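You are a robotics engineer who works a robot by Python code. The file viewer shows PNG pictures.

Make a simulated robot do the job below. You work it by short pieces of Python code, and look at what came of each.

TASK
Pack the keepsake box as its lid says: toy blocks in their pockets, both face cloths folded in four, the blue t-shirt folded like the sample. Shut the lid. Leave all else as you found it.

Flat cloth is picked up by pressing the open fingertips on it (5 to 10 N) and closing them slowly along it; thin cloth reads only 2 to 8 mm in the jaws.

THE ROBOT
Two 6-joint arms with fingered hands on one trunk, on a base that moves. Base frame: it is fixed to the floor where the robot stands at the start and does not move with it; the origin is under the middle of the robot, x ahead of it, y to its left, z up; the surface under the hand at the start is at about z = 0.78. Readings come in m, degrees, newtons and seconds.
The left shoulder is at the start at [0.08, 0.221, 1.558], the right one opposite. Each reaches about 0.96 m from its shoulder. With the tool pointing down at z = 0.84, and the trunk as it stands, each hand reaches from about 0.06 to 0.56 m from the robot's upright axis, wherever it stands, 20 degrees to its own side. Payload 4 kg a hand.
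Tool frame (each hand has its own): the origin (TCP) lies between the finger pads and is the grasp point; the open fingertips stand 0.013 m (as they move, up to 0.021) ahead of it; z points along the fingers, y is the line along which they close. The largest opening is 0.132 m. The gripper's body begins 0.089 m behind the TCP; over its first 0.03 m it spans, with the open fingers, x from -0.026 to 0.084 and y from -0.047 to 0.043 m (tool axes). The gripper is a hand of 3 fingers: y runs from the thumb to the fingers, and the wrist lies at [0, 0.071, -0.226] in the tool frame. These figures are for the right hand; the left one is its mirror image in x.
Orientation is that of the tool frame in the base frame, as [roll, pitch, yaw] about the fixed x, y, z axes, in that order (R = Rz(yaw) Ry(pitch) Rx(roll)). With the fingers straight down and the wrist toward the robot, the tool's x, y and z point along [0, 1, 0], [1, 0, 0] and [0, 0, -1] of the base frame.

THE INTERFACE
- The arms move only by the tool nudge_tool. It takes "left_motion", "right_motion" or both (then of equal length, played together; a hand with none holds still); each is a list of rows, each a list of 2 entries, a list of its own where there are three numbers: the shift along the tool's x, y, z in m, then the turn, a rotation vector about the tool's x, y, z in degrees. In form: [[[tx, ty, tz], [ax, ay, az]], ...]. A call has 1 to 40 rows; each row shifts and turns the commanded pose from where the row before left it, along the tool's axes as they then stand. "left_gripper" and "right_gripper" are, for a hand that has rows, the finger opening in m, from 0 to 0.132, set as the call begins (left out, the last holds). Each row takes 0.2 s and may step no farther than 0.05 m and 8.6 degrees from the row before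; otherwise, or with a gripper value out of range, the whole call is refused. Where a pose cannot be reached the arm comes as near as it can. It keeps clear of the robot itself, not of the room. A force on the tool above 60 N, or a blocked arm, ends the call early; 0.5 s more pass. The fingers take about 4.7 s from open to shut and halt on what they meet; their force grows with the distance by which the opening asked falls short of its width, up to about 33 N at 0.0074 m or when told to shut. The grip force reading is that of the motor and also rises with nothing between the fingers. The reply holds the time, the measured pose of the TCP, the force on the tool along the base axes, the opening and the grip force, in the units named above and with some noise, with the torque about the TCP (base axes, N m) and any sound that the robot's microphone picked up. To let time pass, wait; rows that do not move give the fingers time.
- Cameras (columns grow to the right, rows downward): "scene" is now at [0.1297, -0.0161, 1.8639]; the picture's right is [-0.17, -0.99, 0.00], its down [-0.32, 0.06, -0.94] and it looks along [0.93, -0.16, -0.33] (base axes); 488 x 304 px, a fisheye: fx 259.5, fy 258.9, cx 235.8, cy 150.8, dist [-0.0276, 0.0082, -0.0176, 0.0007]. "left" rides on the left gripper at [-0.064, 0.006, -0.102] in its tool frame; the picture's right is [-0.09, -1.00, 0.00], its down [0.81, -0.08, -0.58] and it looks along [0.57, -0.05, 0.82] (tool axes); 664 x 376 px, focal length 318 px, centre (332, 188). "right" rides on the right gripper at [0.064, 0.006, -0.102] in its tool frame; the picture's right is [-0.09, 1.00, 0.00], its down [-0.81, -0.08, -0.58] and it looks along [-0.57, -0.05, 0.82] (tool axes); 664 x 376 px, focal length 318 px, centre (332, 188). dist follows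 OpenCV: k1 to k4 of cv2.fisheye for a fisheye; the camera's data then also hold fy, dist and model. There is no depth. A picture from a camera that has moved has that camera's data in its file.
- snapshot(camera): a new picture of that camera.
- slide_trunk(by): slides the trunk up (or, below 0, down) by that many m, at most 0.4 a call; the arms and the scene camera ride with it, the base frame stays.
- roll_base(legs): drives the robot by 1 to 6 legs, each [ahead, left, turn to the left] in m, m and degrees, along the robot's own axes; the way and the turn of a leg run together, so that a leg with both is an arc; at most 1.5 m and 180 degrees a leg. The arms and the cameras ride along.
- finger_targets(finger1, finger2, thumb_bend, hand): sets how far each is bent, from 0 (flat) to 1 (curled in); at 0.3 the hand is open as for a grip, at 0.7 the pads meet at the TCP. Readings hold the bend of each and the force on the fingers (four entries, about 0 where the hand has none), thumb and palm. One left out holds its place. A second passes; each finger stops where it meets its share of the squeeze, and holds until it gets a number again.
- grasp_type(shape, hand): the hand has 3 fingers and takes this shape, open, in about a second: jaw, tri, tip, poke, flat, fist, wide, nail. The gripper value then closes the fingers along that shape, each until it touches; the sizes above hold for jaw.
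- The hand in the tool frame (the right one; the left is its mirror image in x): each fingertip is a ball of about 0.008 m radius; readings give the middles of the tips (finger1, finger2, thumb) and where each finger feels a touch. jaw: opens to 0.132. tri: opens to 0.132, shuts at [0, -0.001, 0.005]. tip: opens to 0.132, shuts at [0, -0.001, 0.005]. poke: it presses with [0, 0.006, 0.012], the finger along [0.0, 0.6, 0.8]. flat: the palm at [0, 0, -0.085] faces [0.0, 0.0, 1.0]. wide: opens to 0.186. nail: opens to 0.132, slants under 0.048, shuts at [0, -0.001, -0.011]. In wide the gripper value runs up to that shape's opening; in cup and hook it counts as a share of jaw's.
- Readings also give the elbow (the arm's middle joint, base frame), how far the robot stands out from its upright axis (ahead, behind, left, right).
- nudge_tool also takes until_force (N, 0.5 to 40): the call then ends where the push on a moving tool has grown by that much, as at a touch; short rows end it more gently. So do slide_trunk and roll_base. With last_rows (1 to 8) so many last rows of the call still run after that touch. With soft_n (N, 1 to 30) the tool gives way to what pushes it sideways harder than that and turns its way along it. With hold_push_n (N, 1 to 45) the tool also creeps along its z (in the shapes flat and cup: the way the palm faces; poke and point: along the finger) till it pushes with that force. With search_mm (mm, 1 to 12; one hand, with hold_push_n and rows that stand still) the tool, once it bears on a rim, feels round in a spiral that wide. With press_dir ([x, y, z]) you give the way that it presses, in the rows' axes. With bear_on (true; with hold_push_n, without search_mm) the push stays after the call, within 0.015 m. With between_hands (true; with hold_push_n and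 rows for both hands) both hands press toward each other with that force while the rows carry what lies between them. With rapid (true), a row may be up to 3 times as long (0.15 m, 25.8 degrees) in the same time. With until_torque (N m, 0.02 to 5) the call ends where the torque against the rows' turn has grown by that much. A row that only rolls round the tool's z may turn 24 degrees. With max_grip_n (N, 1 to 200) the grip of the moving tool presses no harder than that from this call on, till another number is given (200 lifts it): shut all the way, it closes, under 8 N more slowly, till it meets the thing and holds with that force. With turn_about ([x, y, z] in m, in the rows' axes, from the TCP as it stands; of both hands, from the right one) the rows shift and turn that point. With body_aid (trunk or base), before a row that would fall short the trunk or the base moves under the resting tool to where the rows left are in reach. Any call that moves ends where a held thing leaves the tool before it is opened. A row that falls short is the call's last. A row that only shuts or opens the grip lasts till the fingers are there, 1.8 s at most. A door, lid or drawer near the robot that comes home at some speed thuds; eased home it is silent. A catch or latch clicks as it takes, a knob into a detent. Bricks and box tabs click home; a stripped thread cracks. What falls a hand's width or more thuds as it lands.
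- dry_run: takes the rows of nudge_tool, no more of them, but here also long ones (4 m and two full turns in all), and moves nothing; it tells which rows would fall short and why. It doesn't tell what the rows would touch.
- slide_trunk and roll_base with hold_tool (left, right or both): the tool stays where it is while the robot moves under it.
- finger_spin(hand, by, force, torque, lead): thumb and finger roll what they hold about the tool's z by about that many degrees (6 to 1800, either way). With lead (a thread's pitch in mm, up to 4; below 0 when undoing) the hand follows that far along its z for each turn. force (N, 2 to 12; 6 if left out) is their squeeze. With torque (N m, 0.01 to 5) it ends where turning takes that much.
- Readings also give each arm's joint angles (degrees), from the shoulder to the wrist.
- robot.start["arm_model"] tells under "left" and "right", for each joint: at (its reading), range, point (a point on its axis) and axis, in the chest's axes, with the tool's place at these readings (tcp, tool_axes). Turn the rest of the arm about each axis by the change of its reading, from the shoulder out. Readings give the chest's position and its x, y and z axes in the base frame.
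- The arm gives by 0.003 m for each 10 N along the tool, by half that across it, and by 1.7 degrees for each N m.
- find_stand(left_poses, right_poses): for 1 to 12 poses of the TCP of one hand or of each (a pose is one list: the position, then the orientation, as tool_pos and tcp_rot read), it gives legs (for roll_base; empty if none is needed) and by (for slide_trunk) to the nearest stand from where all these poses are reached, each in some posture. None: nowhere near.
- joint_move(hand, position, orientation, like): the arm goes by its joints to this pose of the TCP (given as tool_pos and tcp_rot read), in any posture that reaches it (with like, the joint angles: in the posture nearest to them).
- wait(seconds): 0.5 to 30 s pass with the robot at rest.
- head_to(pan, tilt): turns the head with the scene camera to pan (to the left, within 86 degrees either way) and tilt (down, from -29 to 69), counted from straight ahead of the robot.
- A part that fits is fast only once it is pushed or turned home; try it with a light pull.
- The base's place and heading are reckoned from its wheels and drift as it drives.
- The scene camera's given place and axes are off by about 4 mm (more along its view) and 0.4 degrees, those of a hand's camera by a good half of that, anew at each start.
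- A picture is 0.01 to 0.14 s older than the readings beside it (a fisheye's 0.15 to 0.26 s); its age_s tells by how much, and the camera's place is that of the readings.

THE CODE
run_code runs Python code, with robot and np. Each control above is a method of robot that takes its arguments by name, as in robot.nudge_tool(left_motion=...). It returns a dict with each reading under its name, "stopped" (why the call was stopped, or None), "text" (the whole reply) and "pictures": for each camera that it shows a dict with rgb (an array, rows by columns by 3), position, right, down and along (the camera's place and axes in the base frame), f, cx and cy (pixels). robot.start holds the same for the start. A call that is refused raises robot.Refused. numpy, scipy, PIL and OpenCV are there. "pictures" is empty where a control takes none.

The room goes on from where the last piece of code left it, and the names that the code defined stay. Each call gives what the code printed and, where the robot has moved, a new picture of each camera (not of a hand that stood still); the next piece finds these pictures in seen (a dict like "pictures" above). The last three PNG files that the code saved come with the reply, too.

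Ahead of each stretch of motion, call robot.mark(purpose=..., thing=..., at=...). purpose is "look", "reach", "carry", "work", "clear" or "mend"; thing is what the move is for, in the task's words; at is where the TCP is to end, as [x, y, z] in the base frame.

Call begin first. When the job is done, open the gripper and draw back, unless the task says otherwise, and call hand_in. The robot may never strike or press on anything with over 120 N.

Request:
begin()

```text
The code runs in /workdir/runs/start0.
time: 0.0
left_tool_pos: [0.6003, 0.2204, 0.9422]
left_tcp_rot: [179.9, 0.1, 89.9]
left_wrist_force: [0.0, 0.0, 0.0]
left_wrist_torque: [0.0, 0.0, 0.0]
left_opening: 0.1319
left_grip_force: 0.0
left_shape: jaw
left_bend: [0.3, 0.3, 0.3]
left_finger forces: [0.0, 0.0, 0.1, 0.0, 0.0, 0.1]
left_fingertips: [[-0.0116, 0.074, 0.005], [0.0121, 0.0737, 0.0057], [0.0, -0.0745, 0.0034]]
left_joint angles: [0.0, 38.5, 0.0, 37.8, 0.0, -116.0, -0.1]
left_elbow: [0.343, 0.221, 1.288]
right_tool_pos: [0.6006, -0.2209, 0.9426]
right_tcp_rot: [-180.0, 0.0, 90.0]
right_wrist_force: [0.0, 0.0, 0.0]
right_wrist_torque: [0.0, 0.0, 0.0]
right_opening: 0.1319
right_grip_force: 0.1
right_shape: jaw
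right_bend: [0.3, 0.3, 0.3]
right_finger forces: [0.0, 0.0, 0.0, 0.0, 0.0, 0.0]
right_fingertips: [[0.0116, 0.0743, 0.0049], [-0.0122, 0.0742, 0.005], [0.0004, -0.0748, 0.0039]]
right_joint angles: [0.0, 38.8, 0.0, 37.3, 0.0, -115.9, 0.0]
right_elbow: [0.344, -0.221, 1.29]
trunk travel left (down, up): [-0.811, 0.029]
robot x, y, heading: [-0.0006, -0.001, 0.0]
stands out: [0.73, 0.29, 0.29, 0.29]
chest position: [0.0056, -0.0001, 1.5582]
chest axes: [[1.0, 0.0, -0.0036], [0.0, 1.0, 0.0], [0.0036, 0.0, 1.0]]
head pan, tilt: [-9.8, 19.0]
at 0 s; pictures: scene, right, left
```

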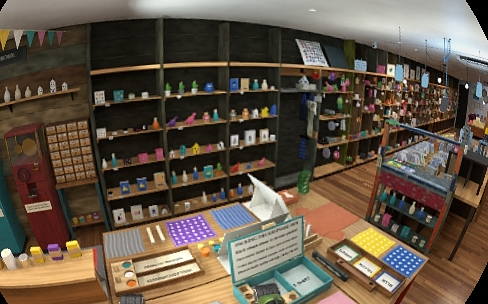

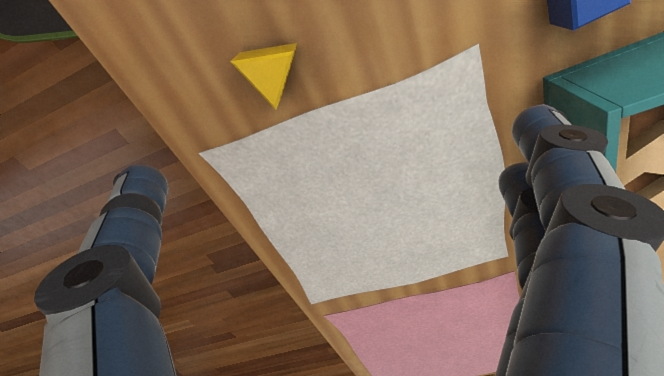

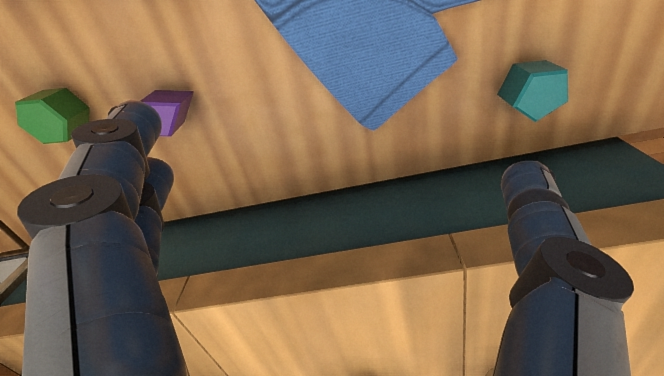

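```python
from PIL import Image
import cv2, json
print(robot.start.keys())
print({k:v for k,v in robot.start['pictures']['scene'].items() if k!='rgb'})
print(robot.start['arm_model'])
robot.mark(purpose="look", thing="table with keepsake box", at=[0.6,-0.22,0.94])
r=robot.head_to(pan=0,tilt=52)
print(r['text'])
def save(p,name,s=3,crop=None):
    im=p['rgb'] if isinstance(p,dict) else p
    if crop: im=im[crop[1]:crop[3],crop[0]:crop[2]]
    im=cv2.resize(im,None,fx=s,fy=s,interpolation=cv2.INTER_CUBIC)
    Image.fromarray(im).save(name)
s=robot.snapshot(camera='scene')
print(s.keys())
p=s['pictures']['scene']
save(p,'a.png',3)
```

```text
dict_keys(['stopped', 'text', 'time', 'left_tool_pos', 'left_tcp_rot', 'left_wrist_force', 'left_wrist_torque', 'left_opening', 'left_grip_force', 'left_shape', 'left_bend', 'left_finger forces', 'left_fingertips', 'left_joint angles', 'left_elbow', 'right_tool_pos', 'right_tcp_rot', 'right_wrist_force', 'right_wrist_torque', 'right_opening', 'right_grip_force', 'right_shape', 'right_bend', 'right_finger forces', 'right_fingertips', 'right_joint angles', 'right_elbow', 'trunk travel left (down, up)', 'robot x, y, heading', 'stands out', 'chest position', 'chest axes', 'head pan, tilt', 'pictures', 'arm_model'])
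{'position': array([ 0.1297, -0.0161,  1.8639]), 'right': array([-1.705e-01, -9.854e-01,  6.000e-04]), 'down': array([-0.3243,  0.0555, -0.9443]), 'along': array([ 0.9304, -0.1612, -0.3291]), 'f': 259.5, 'cx': 235.8, 'cy': 150.8, 'fy': 258.9, 'dist': array([-0.0276,  0.0082, -0.0176,  0.0007]), 'model': 'fisheye', 'age_s': 0.171}
{'left': {'at': [-0.03, 38.47, 0.0, 37.83, -0.01, -115.95, -0.12], 'range': [[-107.0, 107.0], [-66.0, 124.0], [0.0, 0.0], [2.0, 147.0], [-164.0, 164.0], [-115.0, 115.0], [-172.0, 172.0]], 'point': [[0.074, 0.2208, 0.104], [0.0744, 0.2208, 0.0004], [0.1447, 0.2208, -0.0874], [0.3384, 0.2207, -0.2686], [0.4359, 0.2206, -0.3311], [0.6621, 0.2205, -0.3854], [0.6176, 0.2205, -0.4394]], 'axis': [[-0.0036, 0.0, 1.0], [-0.0006, -1.0, 0.0], [0.0, 0.0, 0.0], [-0.0006, -1.0, 0.0], [-0.9724, 0.0006, 0.2334], [-0.0006, -1.0, -0.0001], [0.6354, -0.0005, 0.7722]], 'slides': [False, False, False, False, False, False, False], 'tcp': [0.5935, 0.2204, -0.6116], 'tool_axes': [[0.0022, 1.0, -0.0012], [1.0, -0.0022, 0.0096], [0.0096, -0.0012, -1.0]]}, 'right': {'at': [0.0, 38.76, 0.0, 37.34, -0.01, -115.94, 0.02], 'range': [[-107.0, 107.0], [-66.0, 124.0], [0.0, 0.0], [2.0, 147.0], [-164.0, 164.0], [-115.0, 115.0], [-172.0, 172.0]], 'point': [[0.074, -0.2208, 0.104], [0.0744, -0.2208, 0.0004], [0.1451, -0.2208, -0.0871], [0.3397, -0.2208, -0.2673], [0.4371, -0.2208, -0.3301], [0.663, -0.2208, -0.3851], [0.6184, -0.2208, -0.439]], 'axis': [[0.0036, 0.0, -1.0], [0.0, -1.0, 0.0], [0.0, 0.0, 0.0], [0.0, -1.0, 0.0], [0.9716, 0.0, -0.2367], [0.0, -1.0, 0.0002], [-0.6379, -0.0002, -0.7701]], 'slides': [False, False, False, False, False, False, False], 'tcp': [0.5938, -0.2209, -0.6112], 'tool_axes': [[0.0002, 1.0, -0.0004], [1.0, -0.0002, 0.0064], [0.0064, -0.0004, -1.0]]}}
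time: 1.4
left_tool_pos: [0.6002, 0.2207, 0.9418]
left_tcp_rot: [179.9, 0.1, 89.9]
left_wrist_force: [-0.1, 0.4, -0.4]
left_wrist_torque: [-0.07, 0.0, 0.01]
left_opening: 0.1319
left_grip_force: 0.1
left_shape: jaw
left_bend: [0.3, 0.3, 0.3]
left_finger forces: [0.0, 0.1, 0.1, 0.0, 0.0, 0.1]
left_fingertips: [[-0.0116, 0.074, 0.005], [0.0121, 0.0737, 0.0057], [0.0, -0.0745, 0.0034]]
left_joint angles: [0.0, 38.6, 0.0, 37.5, 0.0, -115.8, -0.2]
left_elbow: [0.344, 0.221, 1.289]
right_tool_pos: [0.6005, -0.2206, 0.9422]
right_tcp_rot: [-179.9, 0.0, 90.0]
right_wrist_force: [-0.3, 0.3, -0.1]
right_wrist_torque: [-0.04, -0.04, 0.0]
right_opening: 0.1319
right_grip_force: 0.1
right_shape: jaw
right_bend: [0.3, 0.3, 0.3]
right_finger forces: [0.1, 0.0, 0.0, 0.0, 0.0, 0.0]
right_fingertips: [[0.0116, 0.0743, 0.0049], [-0.0122, 0.0742, 0.005], [0.0004, -0.0748, 0.0039]]
right_joint angles: [0.0, 38.9, 0.0, 37.0, 0.0, -115.8, 0.1]
right_elbow: [0.345, -0.221, 1.29]
trunk travel left (down, up): [-0.811, 0.029]
robot x, y, heading: [-0.0006, -0.001, 0.0]
stands out: [0.73, 0.29, 0.29, 0.29]
chest position: [0.0056, -0.0001, 1.5582]
chest axes: [[1.0, 0.0, -0.0036], [0.0, 1.0, 0.0], [0.0036, 0.0, 1.0]]
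head pan, tilt: [0.0, 51.9]
dict_keys(['stopped', 'text', 'taken', 'pictures'])
at 1 s; pictures: scene, a.png
```

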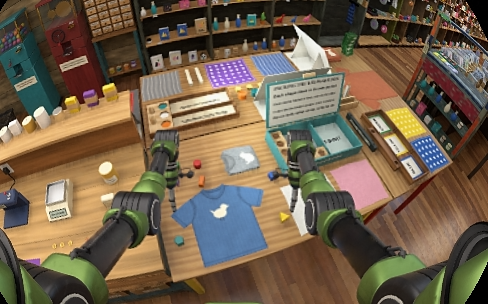

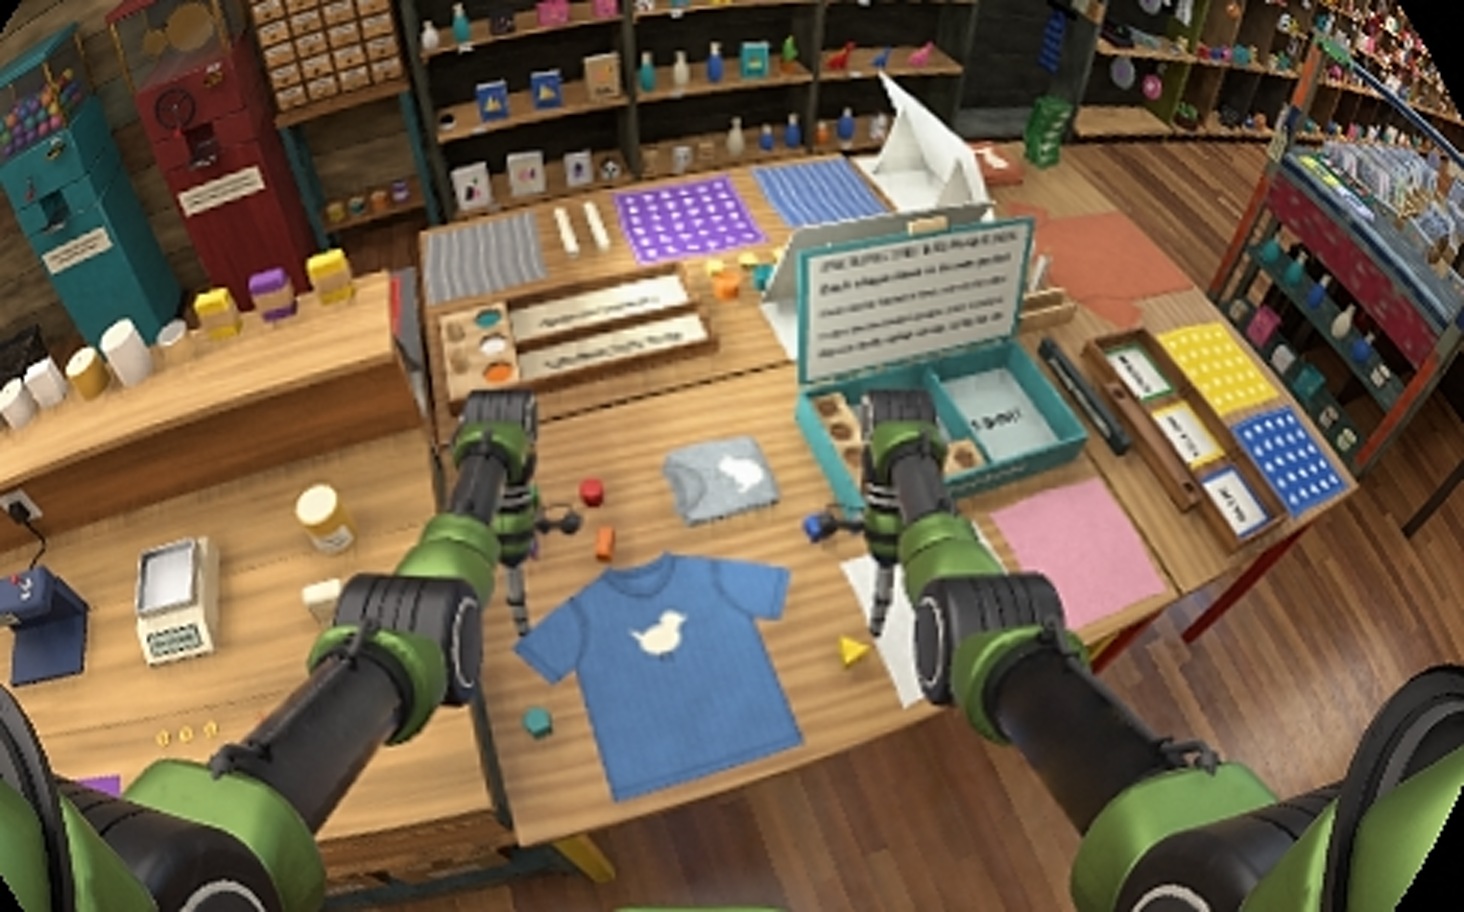

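```python
from scipy.spatial.transform import Rotation as Rot
def snap(cam,n=1):
    ps=[robot.snapshot(camera=cam)['pictures'][cam] for _ in range(n)]
    p=dict(ps[-1]); p['rgb']=np.mean([q['rgb'].astype(float) for q in ps],0).round().astype(np.uint8)
    return p
def proj(p,P):
    P=np.asarray(P,float); d=P-p['position']
    x=d@np.asarray(p['right']); y=d@np.asarray(p['down']); z=d@np.asarray(p['along'])
    if p.get('model')=='fisheye':
        r=np.hypot(x,y); th=np.arctan2(r,z); k=p['dist']
        td=th*(1+k[0]*th**2+k[1]*th**4+k[2]*th**6+k[3]*th**8)
        s=td/np.maximum(r,1e-9)
        return np.stack([p['f']*x*s+p['cx'],p['fy']*y*s+p['cy']],-1)
    z=np.where(z>1e-3,z,1e-6)
    return np.stack([p['f']*x/z+p['cx'],p['f']*y/z+p['cy']],-1)
def ray(p,u,v):
    if p.get('model')=='fisheye':
        a=(u-p['cx'])/p['f']; b=(v-p['cy'])/p['fy']; td=np.hypot(a,b); th=td; k=p['dist']
        for _ in range(30): th=td/(1+k[0]*th**2+k[1]*th**4+k[2]*th**6+k[3]*th**8)
        d=np.array([a/max(td,1e-9)*np.sin(th),b/max(td,1e-9)*np.sin(th),np.cos(th)])
    else:
        d=np.array([(u-p['cx'])/p['f'],(v-p['cy'])/p['f'],1.])
    w=d[0]*np.asarray(p['right'])+d[1]*np.asarray(p['down'])+d[2]*np.asarray(p['along'])
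    return w/np.linalg.norm(w)
def hit(p,u,v,z=0.78):
    d=ray(p,u,v); t=(z-p['position'][2])/d[2]; return p['position']+t*d
def tri(obs):
    A=np.zeros((3,3));b=np.zeros(3)
    for p,u,v in obs:
        d=ray(p,u,v);M=np.eye(3)-np.outer(d,d);A+=M;b+=M@p['position']
    X=np.linalg.solve(A,b)
    return X,[float(np.linalg.norm(np.cross(X-p['position'],ray(p,u,v)))) for p,u,v in obs]
def ortho(p,xr,yr,z=0.78,res=0.001,name=None,grid=0.05):
    xs=np.arange(xr[1],xr[0],-res); ys=np.arange(yr[1],yr[0],-res)
    X,Y=np.meshgrid(xs,ys,indexing='ij')
    uv=proj(p,np.stack([X,Y,np.full_like(X,z)],-1)).astype(np.float32)
    im=cv2.remap(p['rgb'],uv[...,0],uv[...,1],cv2.INTER_CUBIC)
    raw=im.copy()
    if grid:
        ov=im.copy()
        for x in np.arange(np.ceil(xr[0]/grid)*grid,xr[1],grid):
            i=int(round((xr[1]-x)/res)); cv2.line(ov,(0,i),(im.shape[1],i),(255,255,255),1)
        for y in np.arange(np.ceil(yr[0]/grid)*grid,yr[1],grid):
            j=int(round((yr[1]-y)/res)); cv2.line(ov,(j,0),(j,im.shape[0]),(255,255,255),1)
        im=cv2.addWeighted(ov,0.3,im,0.7,0)
        for x in np.arange(np.ceil(xr[0]/grid)*grid,xr[1],grid):
            i=int(round((xr[1]-x)/res)); cv2.putText(im,'%.2f'%x,(2,i-2),0,0.4,(255,255,0),1)
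        for y in np.arange(np.ceil(yr[0]/grid)*grid,yr[1],grid):
            j=int(round((yr[1]-y)/res)); cv2.putText(im,'%.2f'%y,(j+2,12),0,0.4,(255,255,0),1)
    if name: Image.fromarray(im).save(name)
    return raw
S0=snap('scene',12)
L0=snap('left',3);R0=snap('right',3)
ortho(S0,(0.15,1.15),(-0.85,0.45),name='a.png')
save(S0,'b.png',8,(250,60,380,180))
```

```text
at 1 s; pictures: a.png, b.png
```

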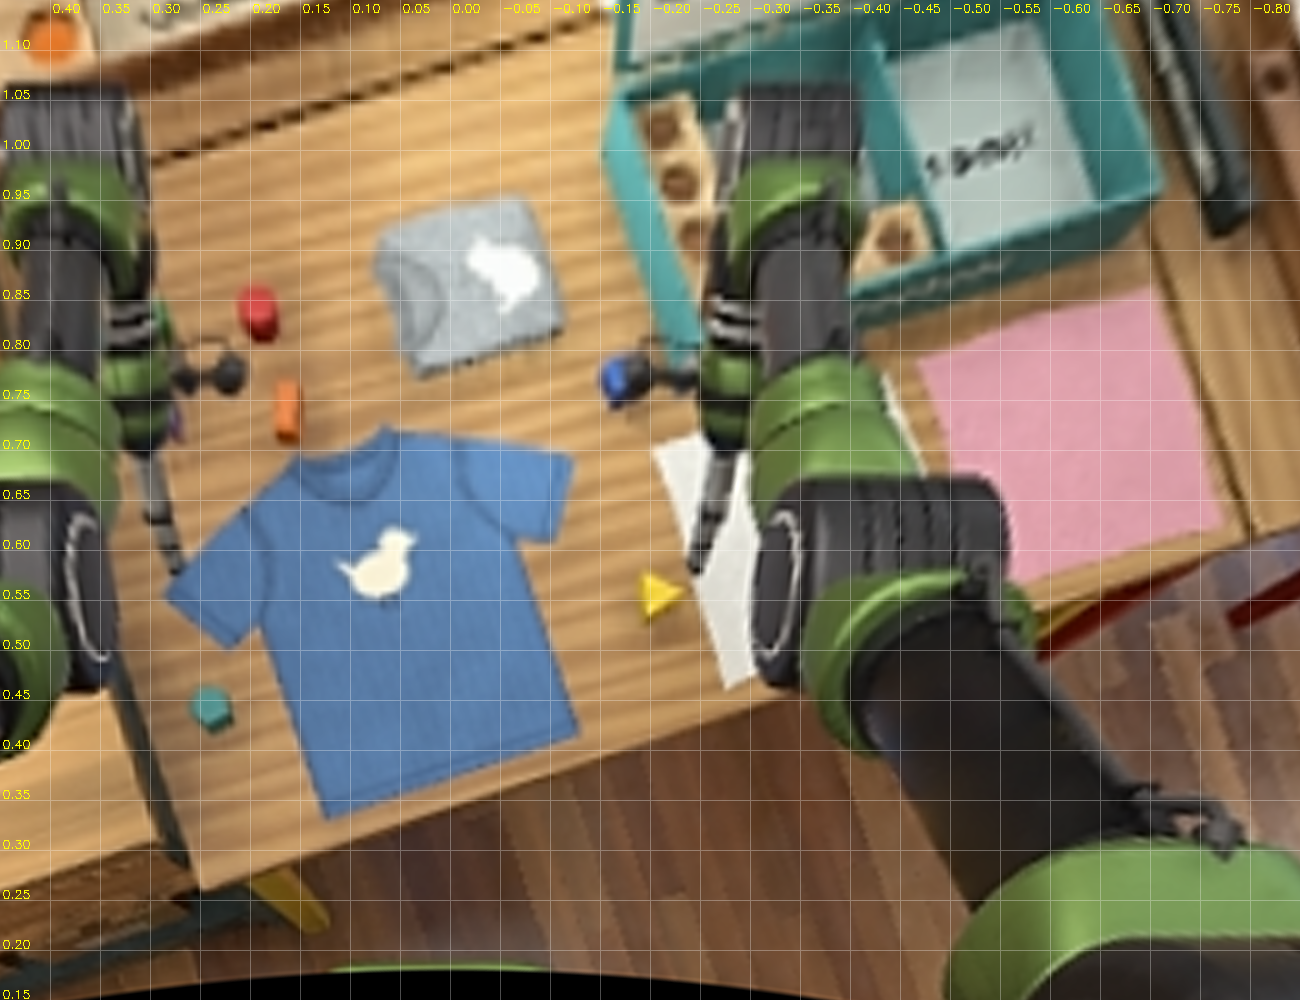

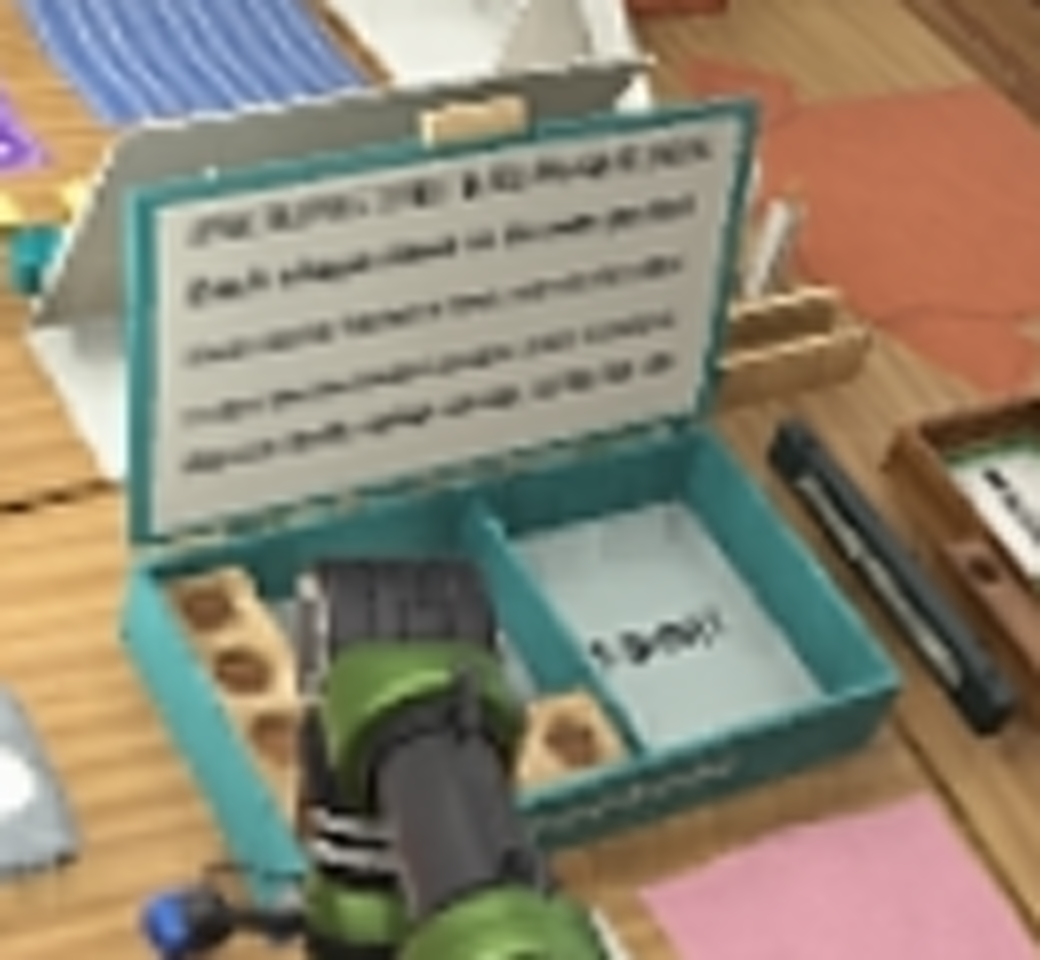

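```python
save(S0,'a.png',4,(130,170,470,304))
save(R0,'b.png',2); save(L0,'c.png',2)
for p in (S0,R0,L0): print({k:v for k,v in p.items() if k!='rgb'})
# triangulate some points
print(tri([(S0,915/3-0.33,706/3-0.33),(R0,199,153)]))
print(tri([(S0,843/3-0.33,563/3-0.33),(R0,479,44)]))
print(tri([(S0,516/3-0.33,649/3-0.33),(L0,372,130)]))
print(tri([(S0,556/3-0.33,682/3-0.33),(L0,458,58)]))
```

```text
{'position': array([0.1125, 0.    , 1.8136]), 'right': array([ 6.e-04, -1.e+00,  0.e+00]), 'down': array([-7.892e-01, -5.000e-04, -6.141e-01]), 'along': array([ 6.141e-01,  4.000e-04, -7.892e-01]), 'f': 259.5, 'cx': 235.8, 'cy': 150.8, 'fy': 258.9, 'dist': array([-0.0276,  0.0082, -0.0176,  0.0007]), 'model': 'fisheye', 'age_s': 0.187}
{'position': array([ 0.6072, -0.157 ,  1.0437]), 'right': array([ 0.9957, -0.0926, -0.0043]), 'down': array([-0.0732, -0.8145,  0.5755]), 'along': array([-0.0568, -0.5728, -0.8177]), 'f': 317.7, 'cx': 332.0, 'cy': 188.0, 'age_s': 0.033}
{'position': array([0.6061, 0.1585, 1.0429]), 'right': array([-0.9959, -0.0909,  0.001 ]), 'down': array([-0.0739,  0.8153,  0.5744]), 'along': array([-0.0531,  0.5719, -0.8186]), 'f': 317.7, 'cx': 332.0, 'cy': 188.0, 'age_s': 0.036}
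(array([ 0.46464912, -0.29342728,  0.77443473]), [0.0003415949061378628, 0.0003415949061379838])
(array([ 0.73205899, -0.22252096,  0.73120859]), [0.0056962610538664775, 0.005696261053866528])
(array([0.55745881, 0.28278373, 0.76862805]), [0.0019080869807547795, 0.001908086980754802])
(array([0.50260985, 0.21231725, 0.78300739]), [0.003845576848724307, 0.003845576848724263])
at 1 s; pictures: a.png, b.png, c.png
```

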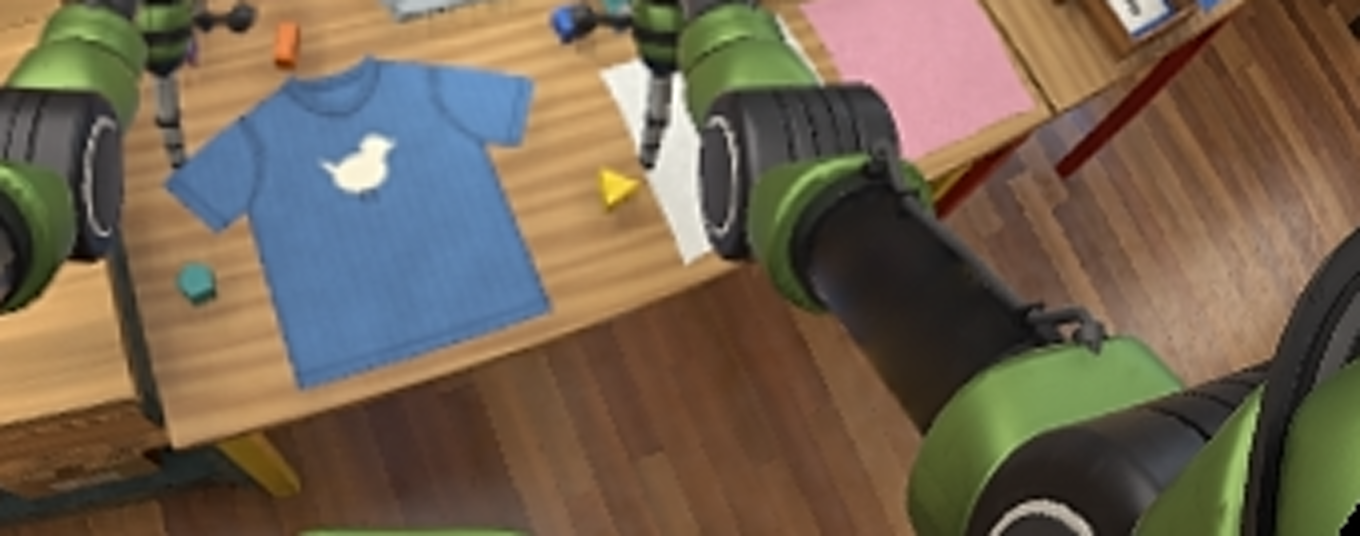

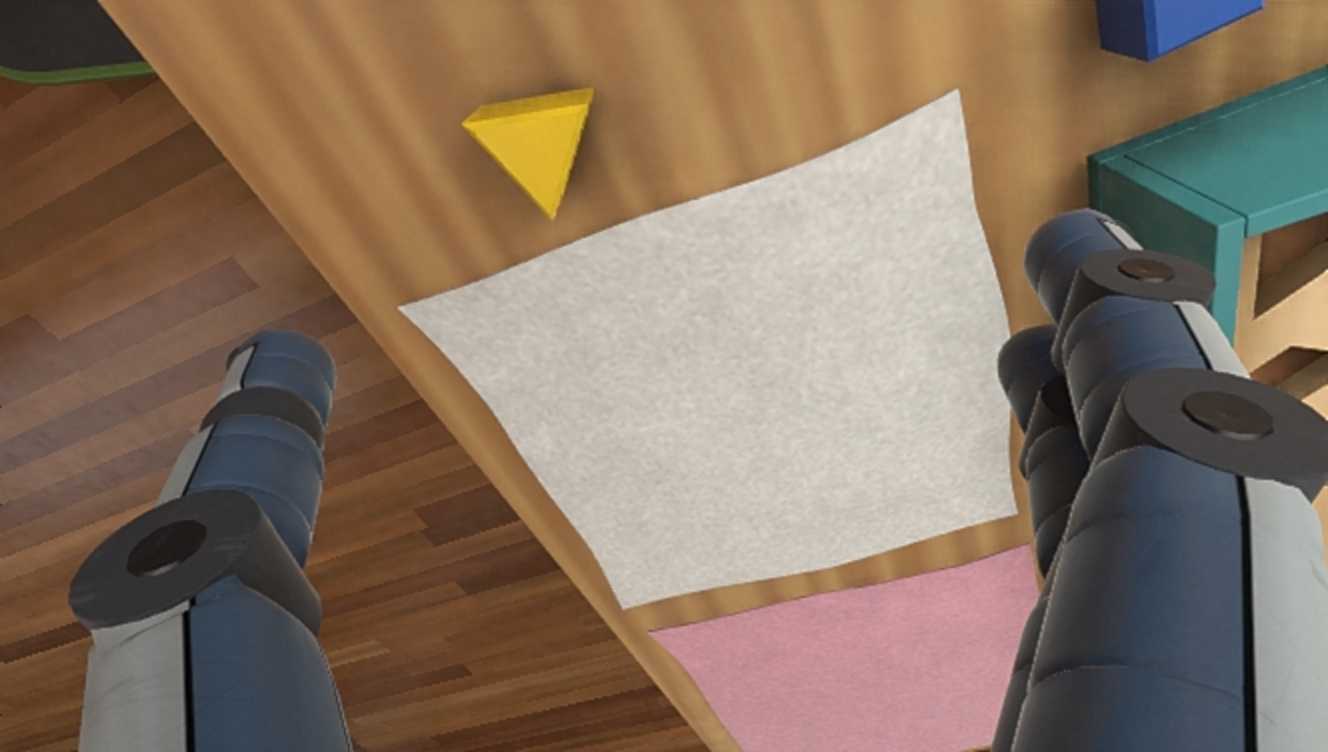

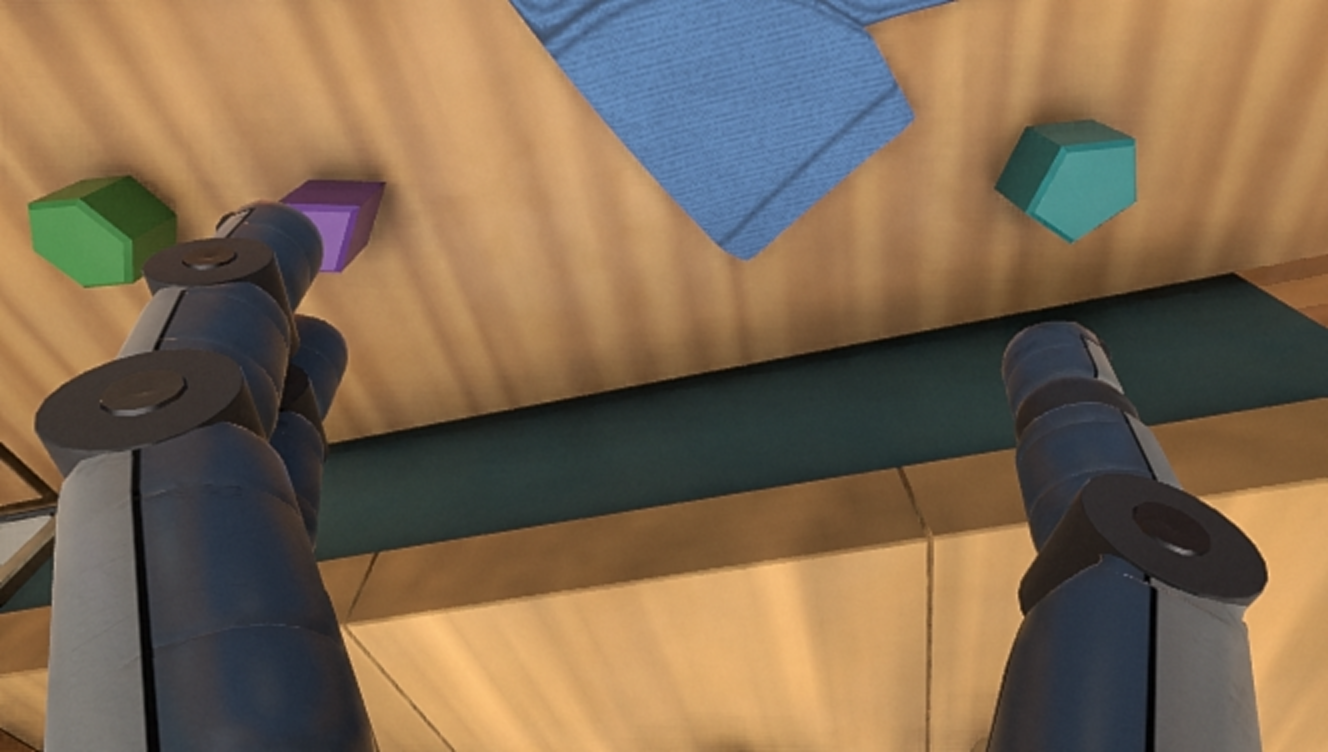

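```python
ZT=0.777
e=[hit(S0,130+u/4-.375,170+v/4-.375,ZT) for u,v in [(174,447),(745,262),(1050,117)]]
print(np.round(e,3))
e2=[hit(R0,u/2,v/2,ZT) for u,v in [(99,0),(738,750)]]
print(np.round(e2,3))
for a,b in [(e[0],e[2]),(e2[0],e2[1]),(e[0],e2[1])]:
    d=b-a; print(np.degrees(np.arctan2(d[0],-d[1])))
print('leg foot',[hit(S0,130+u/4,170+v/4,0).round(3) for u,v in [(277,497),(299,490)]])
print('leg foot R',[hit(S0,130+u/4,170+v/4,0).round(3) for u,v in [(935,220),(1065,178)]])
for z in (0.1,0.2,0.3,0.4): print(z,[hit(R0,u/2,v/2,z).round(3) for u,v in [(0,70),(50,82),(155,72)]], [hit(S0,130+u/4,170+v/4,z).round(3) for u,v in [(305,533),(520,533)]])
AM=robot.start['arm_model']
def fk_chest(side,q):
    m=AM[side]; T=np.eye(4)
    pts=[]
    for i in range(7):
        a=np.array(m['axis'][i],float); pt=np.array(m['point'][i],float)
        pts.append((T@np.r_[pt,1])[:3])
        if np.linalg.norm(a)<0.5: continue
        a/=np.linalg.norm(a)
        Rm=Rot.from_rotvec(a*np.radians(q[i]-m['at'][i])).as_matrix()
        Ti=np.eye(4);Ti[:3,:3]=Rm;Ti[:3,3]=pt-Rm@pt
        T=T@Ti
    T0=np.eye(4);T0[:3,:3]=Rot.from_matrix(np.array(m['tool_axes']).T).as_matrix();T0[:3,3]=m['tcp']
    return T@T0,pts
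for side in ('left','right'):
    T,pts=fk_chest(side,r[side+'_joint angles']); print(T.round(3))
print(robot.dry_run(left_motion=[[[0,0,0],[0,0,90]]])['text'])
print(robot.dry_run(left_motion=[[[0,0,0],[0,0,-90]]])['text'])
```

```text
[[ 0.261  0.249  0.777]
 [ 0.46  -0.343  0.777]
 [ 0.609 -0.794  0.777]]
[[ 0.4   -0.159  0.777]
 [ 0.616 -0.748  0.777]]
18.443674486801807
20.17988480305308
19.586361918345784
leg foot [array([0.292, 0.247, 0.   ]), array([0.307, 0.21 , 0.   ])]
leg foot R [array([ 0.767, -1.028,  0.   ]), array([ 0.825, -1.386,  0.   ])]
0.1 [array([-0.312, -0.23 ,  0.1  ]), array([-0.254, -0.25 ,  0.1  ]), array([-0.102, -0.251,  0.1  ])] [array([0.222, 0.187, 0.1  ]), array([ 0.224, -0.153,  0.1  ])]
0.2 [array([-0.215, -0.222,  0.2  ]), array([-0.162, -0.24 ,  0.2  ]), array([-0.027, -0.241,  0.2  ])] [array([0.216, 0.176, 0.2  ]), array([ 0.218, -0.144,  0.2  ])]
0.3 [array([-0.117, -0.214,  0.3  ]), array([-0.071, -0.23 ,  0.3  ]), array([ 0.048, -0.231,  0.3  ])] [array([0.21 , 0.165, 0.3  ]), array([ 0.211, -0.135,  0.3  ])]
0.4 [array([-0.02 , -0.206,  0.4  ]), array([ 0.02, -0.22,  0.4 ]), array([ 0.123, -0.221,  0.4  ])] [array([0.203, 0.154, 0.4  ]), array([ 0.205, -0.126,  0.4  ])]
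[[ 0.003  1.     0.009  0.594]
 [ 1.    -0.003 -0.002  0.221]
 [-0.002  0.009 -1.    -0.612]
 [ 0.     0.     0.     1.   ]]
[[ 0.001  1.     0.005  0.594]
 [ 1.    -0.001 -0.001 -0.221]
 [-0.001  0.005 -1.    -0.612]
 [ 0.     0.     0.     1.   ]]
every row is in reach
left fingertips at the last pose, as now bent (base frame): [[0.586, 0.146, 0.939], [0.61, 0.146, 0.939], [0.599, 0.295, 0.939]]
every row is in reach
left fingertips at the last pose, as now bent (base frame): [[0.611, 0.294, 0.938], [0.587, 0.294, 0.938], [0.598, 0.145, 0.94]]
at 1 s; pictures: scene
```

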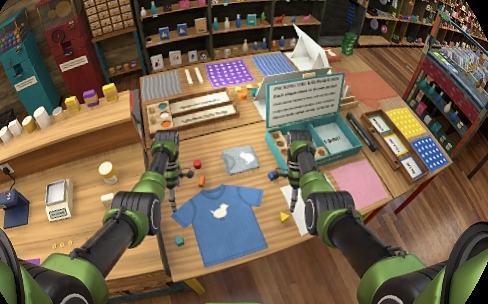

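```python
from scipy.spatial.transform import Slerp
from scipy.interpolate import CubicSpline, PchipInterpolator
ST=dict(r)
def upd(res):
    for k,v in res.items():
        if k not in('pictures',): ST[k]=v
    return res
def pose(side):
    return np.array(ST[side+'_tool_pos'],float), Rot.from_euler('xyz',ST[side+'_tcp_rot'],degrees=True)
def Rz(a): return Rot.from_euler('z',a,degrees=True)
def Rdown(az,tilt=0,tilt_az=0):
    # tool z down, tool y (thumb->fingers) at azimuth az (deg, base frame); then lean the fingertips toward tilt_az by tilt
    a=np.radians(az); y=np.array([np.cos(a),np.sin(a),0]); z=np.array([0,0,-1.]); x=np.cross(y,z)
    R=Rot.from_matrix(np.array([x,y,z]).T)
    if tilt:
        t=np.radians(tilt_az); ax=np.cross(z,[np.cos(t),np.sin(t),0])
        R=Rot.from_rotvec(ax*np.radians(tilt))*R
    return R
def rows_from(p0,R0_,poses):
    rows=[];p=np.array(p0,float);R=R0_
    for q,Q in poses:
        rows.append([[float(v) for v in R.inv().apply(np.array(q)-p)],[float(v) for v in np.degrees((R.inv()*Q).as_rotvec())]])
        p=np.array(q,float);R=Q
    return rows
def dense(p0,R0_,wps,blend=0.03,N=400):
    P=[np.array(p0,float)]+[np.array(w[0],float) for w in wps]; Rs=[R0_]
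    for w in wps: Rs.append(w[1] if w[1] is not None else Rs[-1])
    L=[max(np.linalg.norm(P[i+1]-P[i]),np.degrees((Rs[i].inv()*Rs[i+1]).magnitude())*0.05/8.6,1e-5) for i in range(len(wps))]
    s=np.r_[0,np.cumsum(L)]; t=np.linspace(0,s[-1],N)
    pos=np.stack([np.interp(t,s,[p[k] for p in P]) for k in range(3)],1)
    rot=Slerp(s,Rot.concatenate(Rs))(np.clip(t,0,s[-1]))
    if blend and len(wps)>1:
        w=int(blend/s[-1]*N); w=min(w,N//4)
        if w>1:
            ext=np.r_[2*pos[0]-pos[w:0:-1],pos,2*pos[-1]-pos[-2:-w-2:-1]]
            k=np.ones(2*w+1)/(2*w+1); pos=np.stack([np.convolve(ext[:,i],k,'valid') for i in range(3)],1)
    return pos,rot,s[-1]
def sample(pos,rot,n,ease=True):
    t=np.arange(1,n+1)/n
    if ease and n>=4:
        v=np.minimum(1,np.minimum((np.arange(n)+1)/2.,(n-np.arange(n))/2.5)); t=np.cumsum(v)/v.sum()
    x=t*(len(pos)-1)
    pp=np.stack([np.interp(x,np.arange(len(pos)),pos[:,k]) for k in range(3)],1)
    rr=Slerp(np.arange(len(pos)),rot)(np.clip(x,0,len(pos)-1))
    return [(pp[i],rr[i]) for i in range(n)]
def plan(left=None,right=None,step=0.045,blend=0.03,nmin=1):
    D={}
    for side,w in (('left',left),('right',right)):
        if w: p0,R_=pose(side); D[side]=(p0,R_)+dense(p0,R_,w,blend)
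    n=max(nmin,int(np.ceil(max(d[4] for d in D.values())/step)))
    while True:
        out={};PS={};ok=True
        for side,d in D.items():
            PS[side]=sample(d[2],d[3],n); out[side+'_motion']=rows_from(d[0],d[1],PS[side])
            for a,b in out[side+'_motion']:
                if np.linalg.norm(a)>min(step*1.02,0.0495) or np.linalg.norm(b)>8.5: ok=False
        if ok: return out,PS
        n+=1
def brief(res):
    s='t=%.1f stopped=%s'%(res['time'],res['stopped'])
    for side in('left','right'):
        s+='\n %s pos %s rot %s F %s open %.4f grip %.1f q %s'%(side[0].upper(),ST[side+'_tool_pos'],ST[side+'_tcp_rot'],ST[side+'_wrist_force'],ST[side+'_opening'],ST[side+'_grip_force'],ST[side+'_joint angles'])
    print(s)
def go(left=None,right=None,lg=None,rg=None,step=0.045,blend=0.03,nmin=1,dry=False,hold=0,quiet=False,check=True,**kw):
    m,PS=plan(left,right,step,blend,nmin)
    if dry or check:
        if all(len(v)<=40 for v in m.values()):
            t=robot.dry_run(**m)['text']
            if dry: print(len(list(m.values())[0]),'rows:',t); return m
            if 'every row is in reach' not in t: raise RuntimeError(t)
    for k in m: m[k]=m[k]+[[[0,0,0],[0,0,0]]]*hold
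    if lg is not None: kw['left_gripper']=lg
    if rg is not None: kw['right_gripper']=rg
    res=upd(robot.nudge_tool(**m,**kw))
    if not quiet: brief(res)
    return res
# analytic IK in the chest frame
def ik_chest(side,p,R):
    m=AM[side]; sh=np.array(m['point'][1]); el=np.array(m['point'][3]); wr=np.array(m['point'][5])
    T0=Rot.from_matrix(np.array(m['tool_axes']).T); wt=T0.inv().apply(wr-np.array(m['tcp']))
    w=np.array(p)+R.apply(wt); d=w-sh
    l1=np.hypot(*(el-sh)[[0,2]]); l2=np.hypot(*(wr-el)[[0,2]])
    a10=np.arctan2((el-sh)[0],-(el-sh)[2]); a20=np.arctan2((wr-el)[0],-(wr-el)[2])
    D=np.linalg.norm(d); c=(D*D-l1*l1-l2*l2)/(2*l1*l2)
    if c>1: return None
    b=np.arccos(c); az=np.arctan2(d[1],d[0]); g=np.arctan2(np.hypot(d[0],d[1]),-d[2])
    a1=g-np.arctan2(l2*np.sin(b),l1+l2*np.cos(b))
    q=np.array(m['at'],float); q[0]=np.degrees(az)*(1 if side=='left' else -1); q[1]+=np.degrees(a1-a10); q[3]+=np.degrees(b-(a20-a10))
    T,_=fk_chest(side,q); Rarm=Rot.from_matrix(T[:3,:3])*T0.inv()
    ax5=np.array(m['axis'][4]);ax5/=np.linalg.norm(ax5);ax6=np.array(m['axis'][5]);ax6/=np.linalg.norm(ax6)
    M=Rarm.inv()*R*T0.inv()*Rot.from_rotvec(ax6*np.radians(m['at'][5]))
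    B=Rot.from_matrix(np.array([ax5,ax6,np.cross(ax5,ax6)]).T)
    e=(B.inv()*M*B).as_euler('XYX',degrees=True)
    ax7=Rot.from_rotvec(-ax6*np.radians(m['at'][5])).apply(m['axis'][6]); sg=np.sign(ax7@ax5)
    wrap=lambda a:(a+180)%360-180
    q[4]=wrap(e[0]+180); q[5]=-e[1]; q[6]=wrap(sg*(e[2]+180))
    return q
def margin(side,q):
    if q is None: return -99
    rg=AM[side]['range']; return min(min(q[i]-rg[i][0],rg[i][1]-q[i]) for i in (0,1,3,4,5,6))
def ik(side,p,R,stand=None):
    # stand=(x,y,heading,chest z)
    if stand is None:
        C=Rot.from_matrix(np.array(ST['chest axes']).T); c=np.array(ST['chest position'])
    else:
        C=Rz(stand[2]); c=np.array([stand[0],stand[1],stand[3]])+C.apply([0.0056,0,0])
    return ik_chest(side,C.inv().apply(np.array(p)-c),C.inv()*R)
for side in('left','right'):
    for qq in ([10,20,0,70,30,-80,60],[-20,50,0,40,-30,-70,-120]):
        T,_=fk_chest(side,qq); print(ik_chest(side,T[:3,3],Rot.from_matrix(T[:3,:3])).round(1))
Lw=[([0.475,0.27,1.09],Rdown(-90,15,0))]; Rw=[([0.475,-0.19,1.09],Rdown(90,22,0))]
for cz in (1.558,1.35,1.28):
    print(cz,ik('left',*Lw[0],(0,0,0,cz)).round(0),ik('right',*Rw[0],(0,0,0,cz)).round(0))
go(Lw,Rw,dry=True);
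```

```text
[ 10.   20.    0.   70.   30.  -80.   60.1]
[ -20.    50.     0.    40.   -30.   -70.  -119.9]
[ 10.  20.   0.  70.  30. -80.  60.]
[ -20.   50.    0.   40.  -30.  -70. -120.]
1.558 [  -4.   -3.    0.  121.  -42. -102.  -96.] [ -18.   -5.    0.  122.  -46. -104.  -81.]
1.35 [  -4.   20.    0.  136.  -56. -128. -127.] [ -18.   17.    0.  138.  -63. -128. -116.]
1.28 [  -4.   31.    0.  136.  -65. -134. -141.] [ -18.   29.    0.  138.  -72. -133. -131.]
13 rows: left hand would fall short: row 1, 2, 3, 4, 5, 6, 7, 8, 9, 10, 11, 12, 13 (row 1: joint 5 at its end (1 is at the shoulder); short by 0.009 m and 3.0 degrees; another posture of the arm reaches the last pose; with body_aid the robot looks for a place from which the rows are in reach)
right hand would fall short: row 1, 2, 3, 4, 5, 6, 7, 8, 9, 10, 11, 12, 13 (row 1: joint 5 at its end (1 is at the shoulder); short by 0.009 m and 3.0 degrees; another posture of the arm reaches the last pose; with body_aid the robot looks for a place from which the rows are in reach)
left fingertips at the last pose, as now bent (base frame): [[0.463, 0.196, 1.083], [0.486, 0.196, 1.09], [0.474, 0.345, 1.088]]
right fingertips at the last pose, as now bent (base frame): [[0.463, -0.116, 1.082], [0.486, -0.116, 1.092], [0.474, -0.265, 1.088]]
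at 1 s; pictures: scene
```

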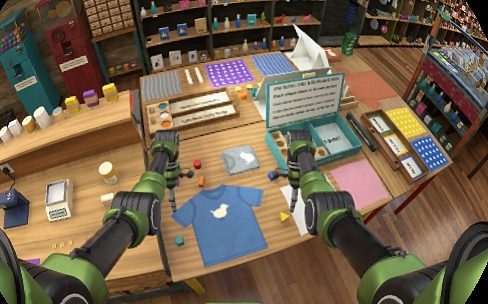

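```python
def chk(left=None,right=None,stand=None,**kw):
    m,PS=plan(left,right,**kw)
    for side,ps in PS.items():
        qs=[ik(side,p,R,stand) for p,R in ps]
        print(side,'margins',[int(margin(side,q)) for q in qs],'end',None if qs[-1] is None else qs[-1].round(0))
Lw=[([0.585,0.23,0.955],Rdown(-40,12,0)),([0.475,0.27,1.09],Rdown(-90,15,0))]; Rw=[([0.585,-0.215,0.955],Rdown(40,12,0)),([0.475,-0.19,1.09],Rdown(90,22,0))]
chk(Lw,Rw)
robot.mark(purpose="reach", thing="toy blocks", at=[0.475,0.27,1.09])
go(Lw,Rw)
L1=snap('left',2);R1=snap('right',2);S1=snap('scene',6)
save(L1['rgb'][::-1,::-1],'a.png',2);save(R1['rgb'][::-1,::-1],'b.png',2)
```

```text
left margins [0, -1, -1, 0, 1, 3, 2, 3, 4, 6, 9, 11, 13] end [  -4.   -3.    0.  121.  -42. -102.  -96.]
right margins [0, -1, -1, 0, 1, 2, 2, 2, 3, 5, 7, 9, 10] end [ -18.   -5.    0.  122.  -46. -104.  -81.]
Traceback (most recent call last):
  File "code6", line 10, in <module>
    go(Lw,Rw)
    ~~^^^^^^^
  File "code5", line 71, in go
    if 'every row is in reach' not in t: raise RuntimeError(t)
                                         ^^^^^^^^^^^^^^^^^^^^^
RuntimeError: left hand would fall short: row 2, 3, 4, 6, 7, 8, 9, 10, 11, 12, 13 (row 2: joint 5 at its end (1 is at the shoulder); short by 0.004 m and 6.0 degrees; another posture of the arm reaches the last pose; with body_aid the robot looks for a place from which the rows are in reach)
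right hand would fall short: row 2, 3, 4, 6, 7, 8, 9, 10, 11, 12, 13 (row 2: joint 5 at its end (1 is at the shoulder); short by 0.004 m and 6.0 degrees; another posture of the arm reaches the last pose; with body_aid the robot looks for a place from which the rows are in reach)
left fingertips at the last pose, as now bent (base frame): [[0.463, 0.196, 1.083], [0.486, 0.196, 1.09], [0.474, 0.345, 1.088]]
right fingertips at the last pose, as now bent (base frame): [[0.464, -0.116, 1.082], [0.486, -0.116, 1.091], [0.474, -0.265, 1.088]]
at 1 s; pictures: scene
```

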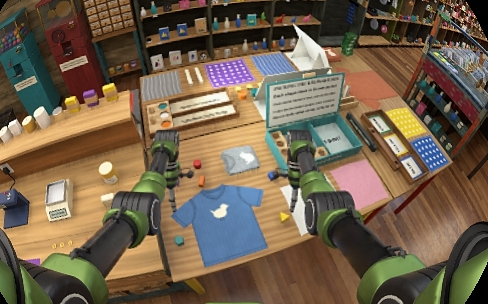

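```python
def fk(side,q):
    C=Rot.from_matrix(np.array(ST['chest axes']).T); c=np.array(ST['chest position'])
    T,_=fk_chest(side,q); return c+C.apply(T[:3,3]), C*Rot.from_matrix(T[:3,:3])
def jpath(side,p,R,n=8,start=None):
    p0,R0_=pose(side) if start is None else start
    q0=ik(side,p0,R0_); q1=ik(side,p,R)
    return [fk(side,q0+(q1-q0)*t) for t in np.arange(1,n)/n]+[(np.array(p),R)]
Lw=jpath('left',[0.475,0.27,1.09],Rdown(-90,15,0)); Rw=jpath('right',[0.475,-0.19,1.09],Rdown(90,22,0))
print([w[0].round(3) for w in Lw]);print([w[0].round(3) for w in Rw])
chk(Lw,Rw,blend=0)
go(Lw,Rw,blend=0,dry=True);
```

```text
[array([0.611, 0.219, 0.942]), array([0.614, 0.219, 0.948]), array([0.609, 0.219, 0.96 ]), array([0.595, 0.223, 0.978]), array([0.574, 0.229, 1.   ]), array([0.547, 0.239, 1.025]), array([0.514, 0.253, 1.056]), array([0.475, 0.27 , 1.09 ])]
[array([ 0.609, -0.208,  0.94 ]), array([ 0.609, -0.195,  0.944]), array([ 0.602, -0.184,  0.955]), array([ 0.588, -0.176,  0.972]), array([ 0.567, -0.172,  0.994]), array([ 0.541, -0.173,  1.021]), array([ 0.51 , -0.179,  1.053]), array([ 0.475, -0.19 ,  1.09 ])]
left margins [0, 2, 2, 4, 5, 6, 7, 8, 9, 10, 11, 12, 13] end [  -4.   -3.    0.  121.  -42. -102.  -96.]
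right margins [0, 1, 2, 3, 4, 4, 5, 6, 7, 8, 9, 10, 10] end [ -18.   -5.    0.  122.  -46. -104.  -81.]
13 rows: every row is in reach
left fingertips at the last pose, as now bent (base frame): [[0.463, 0.196, 1.084], [0.486, 0.196, 1.09], [0.474, 0.345, 1.088]]
right fingertips at the last pose, as now bent (base frame): [[0.464, -0.116, 1.083], [0.486, -0.116, 1.092], [0.474, -0.265, 1.088]]
at 1 s; pictures: scene
```

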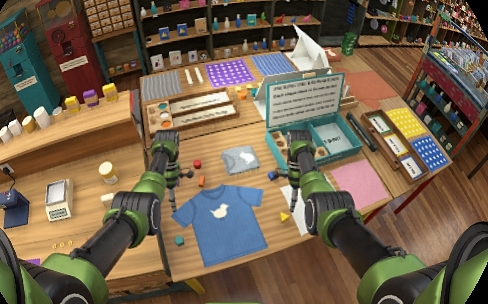

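```python
robot.mark(purpose="reach", thing="toy blocks", at=[0.475,0.27,1.09])
go(Lw,Rw,blend=0)
print(ST['stands out'])
L1=snap('left',2);R1=snap('right',2);S1=snap('scene',6)
save(L1['rgb'][::-1,::-1],'a.png',2);save(R1['rgb'][::-1,::-1],'b.png',2); save(S1,'c.png',3)
```

```text
t=5.3 stopped=None
 L pos [0.473, 0.2696, 1.091] rot [180.0, -14.8, 0.1] F [-0.4, -0.6, -0.2] open 0.1319 grip 0.0 q [-3.8, -3.6, 0.0, 121.8, -42.1, -102.4, -96.0]
 R pos [0.4731, -0.1897, 1.0913] rot [179.8, 22.0, 179.8] F [-0.5, -0.8, -0.7] open 0.1319 grip 0.2 q [-18.2, -5.7, 0.0, 122.5, -46.3, -104.9, -80.8]
[0.5, 0.29, 0.36, 0.31]
at 5 s; pictures: scene, right, left, a.png, b.png, c.png
```

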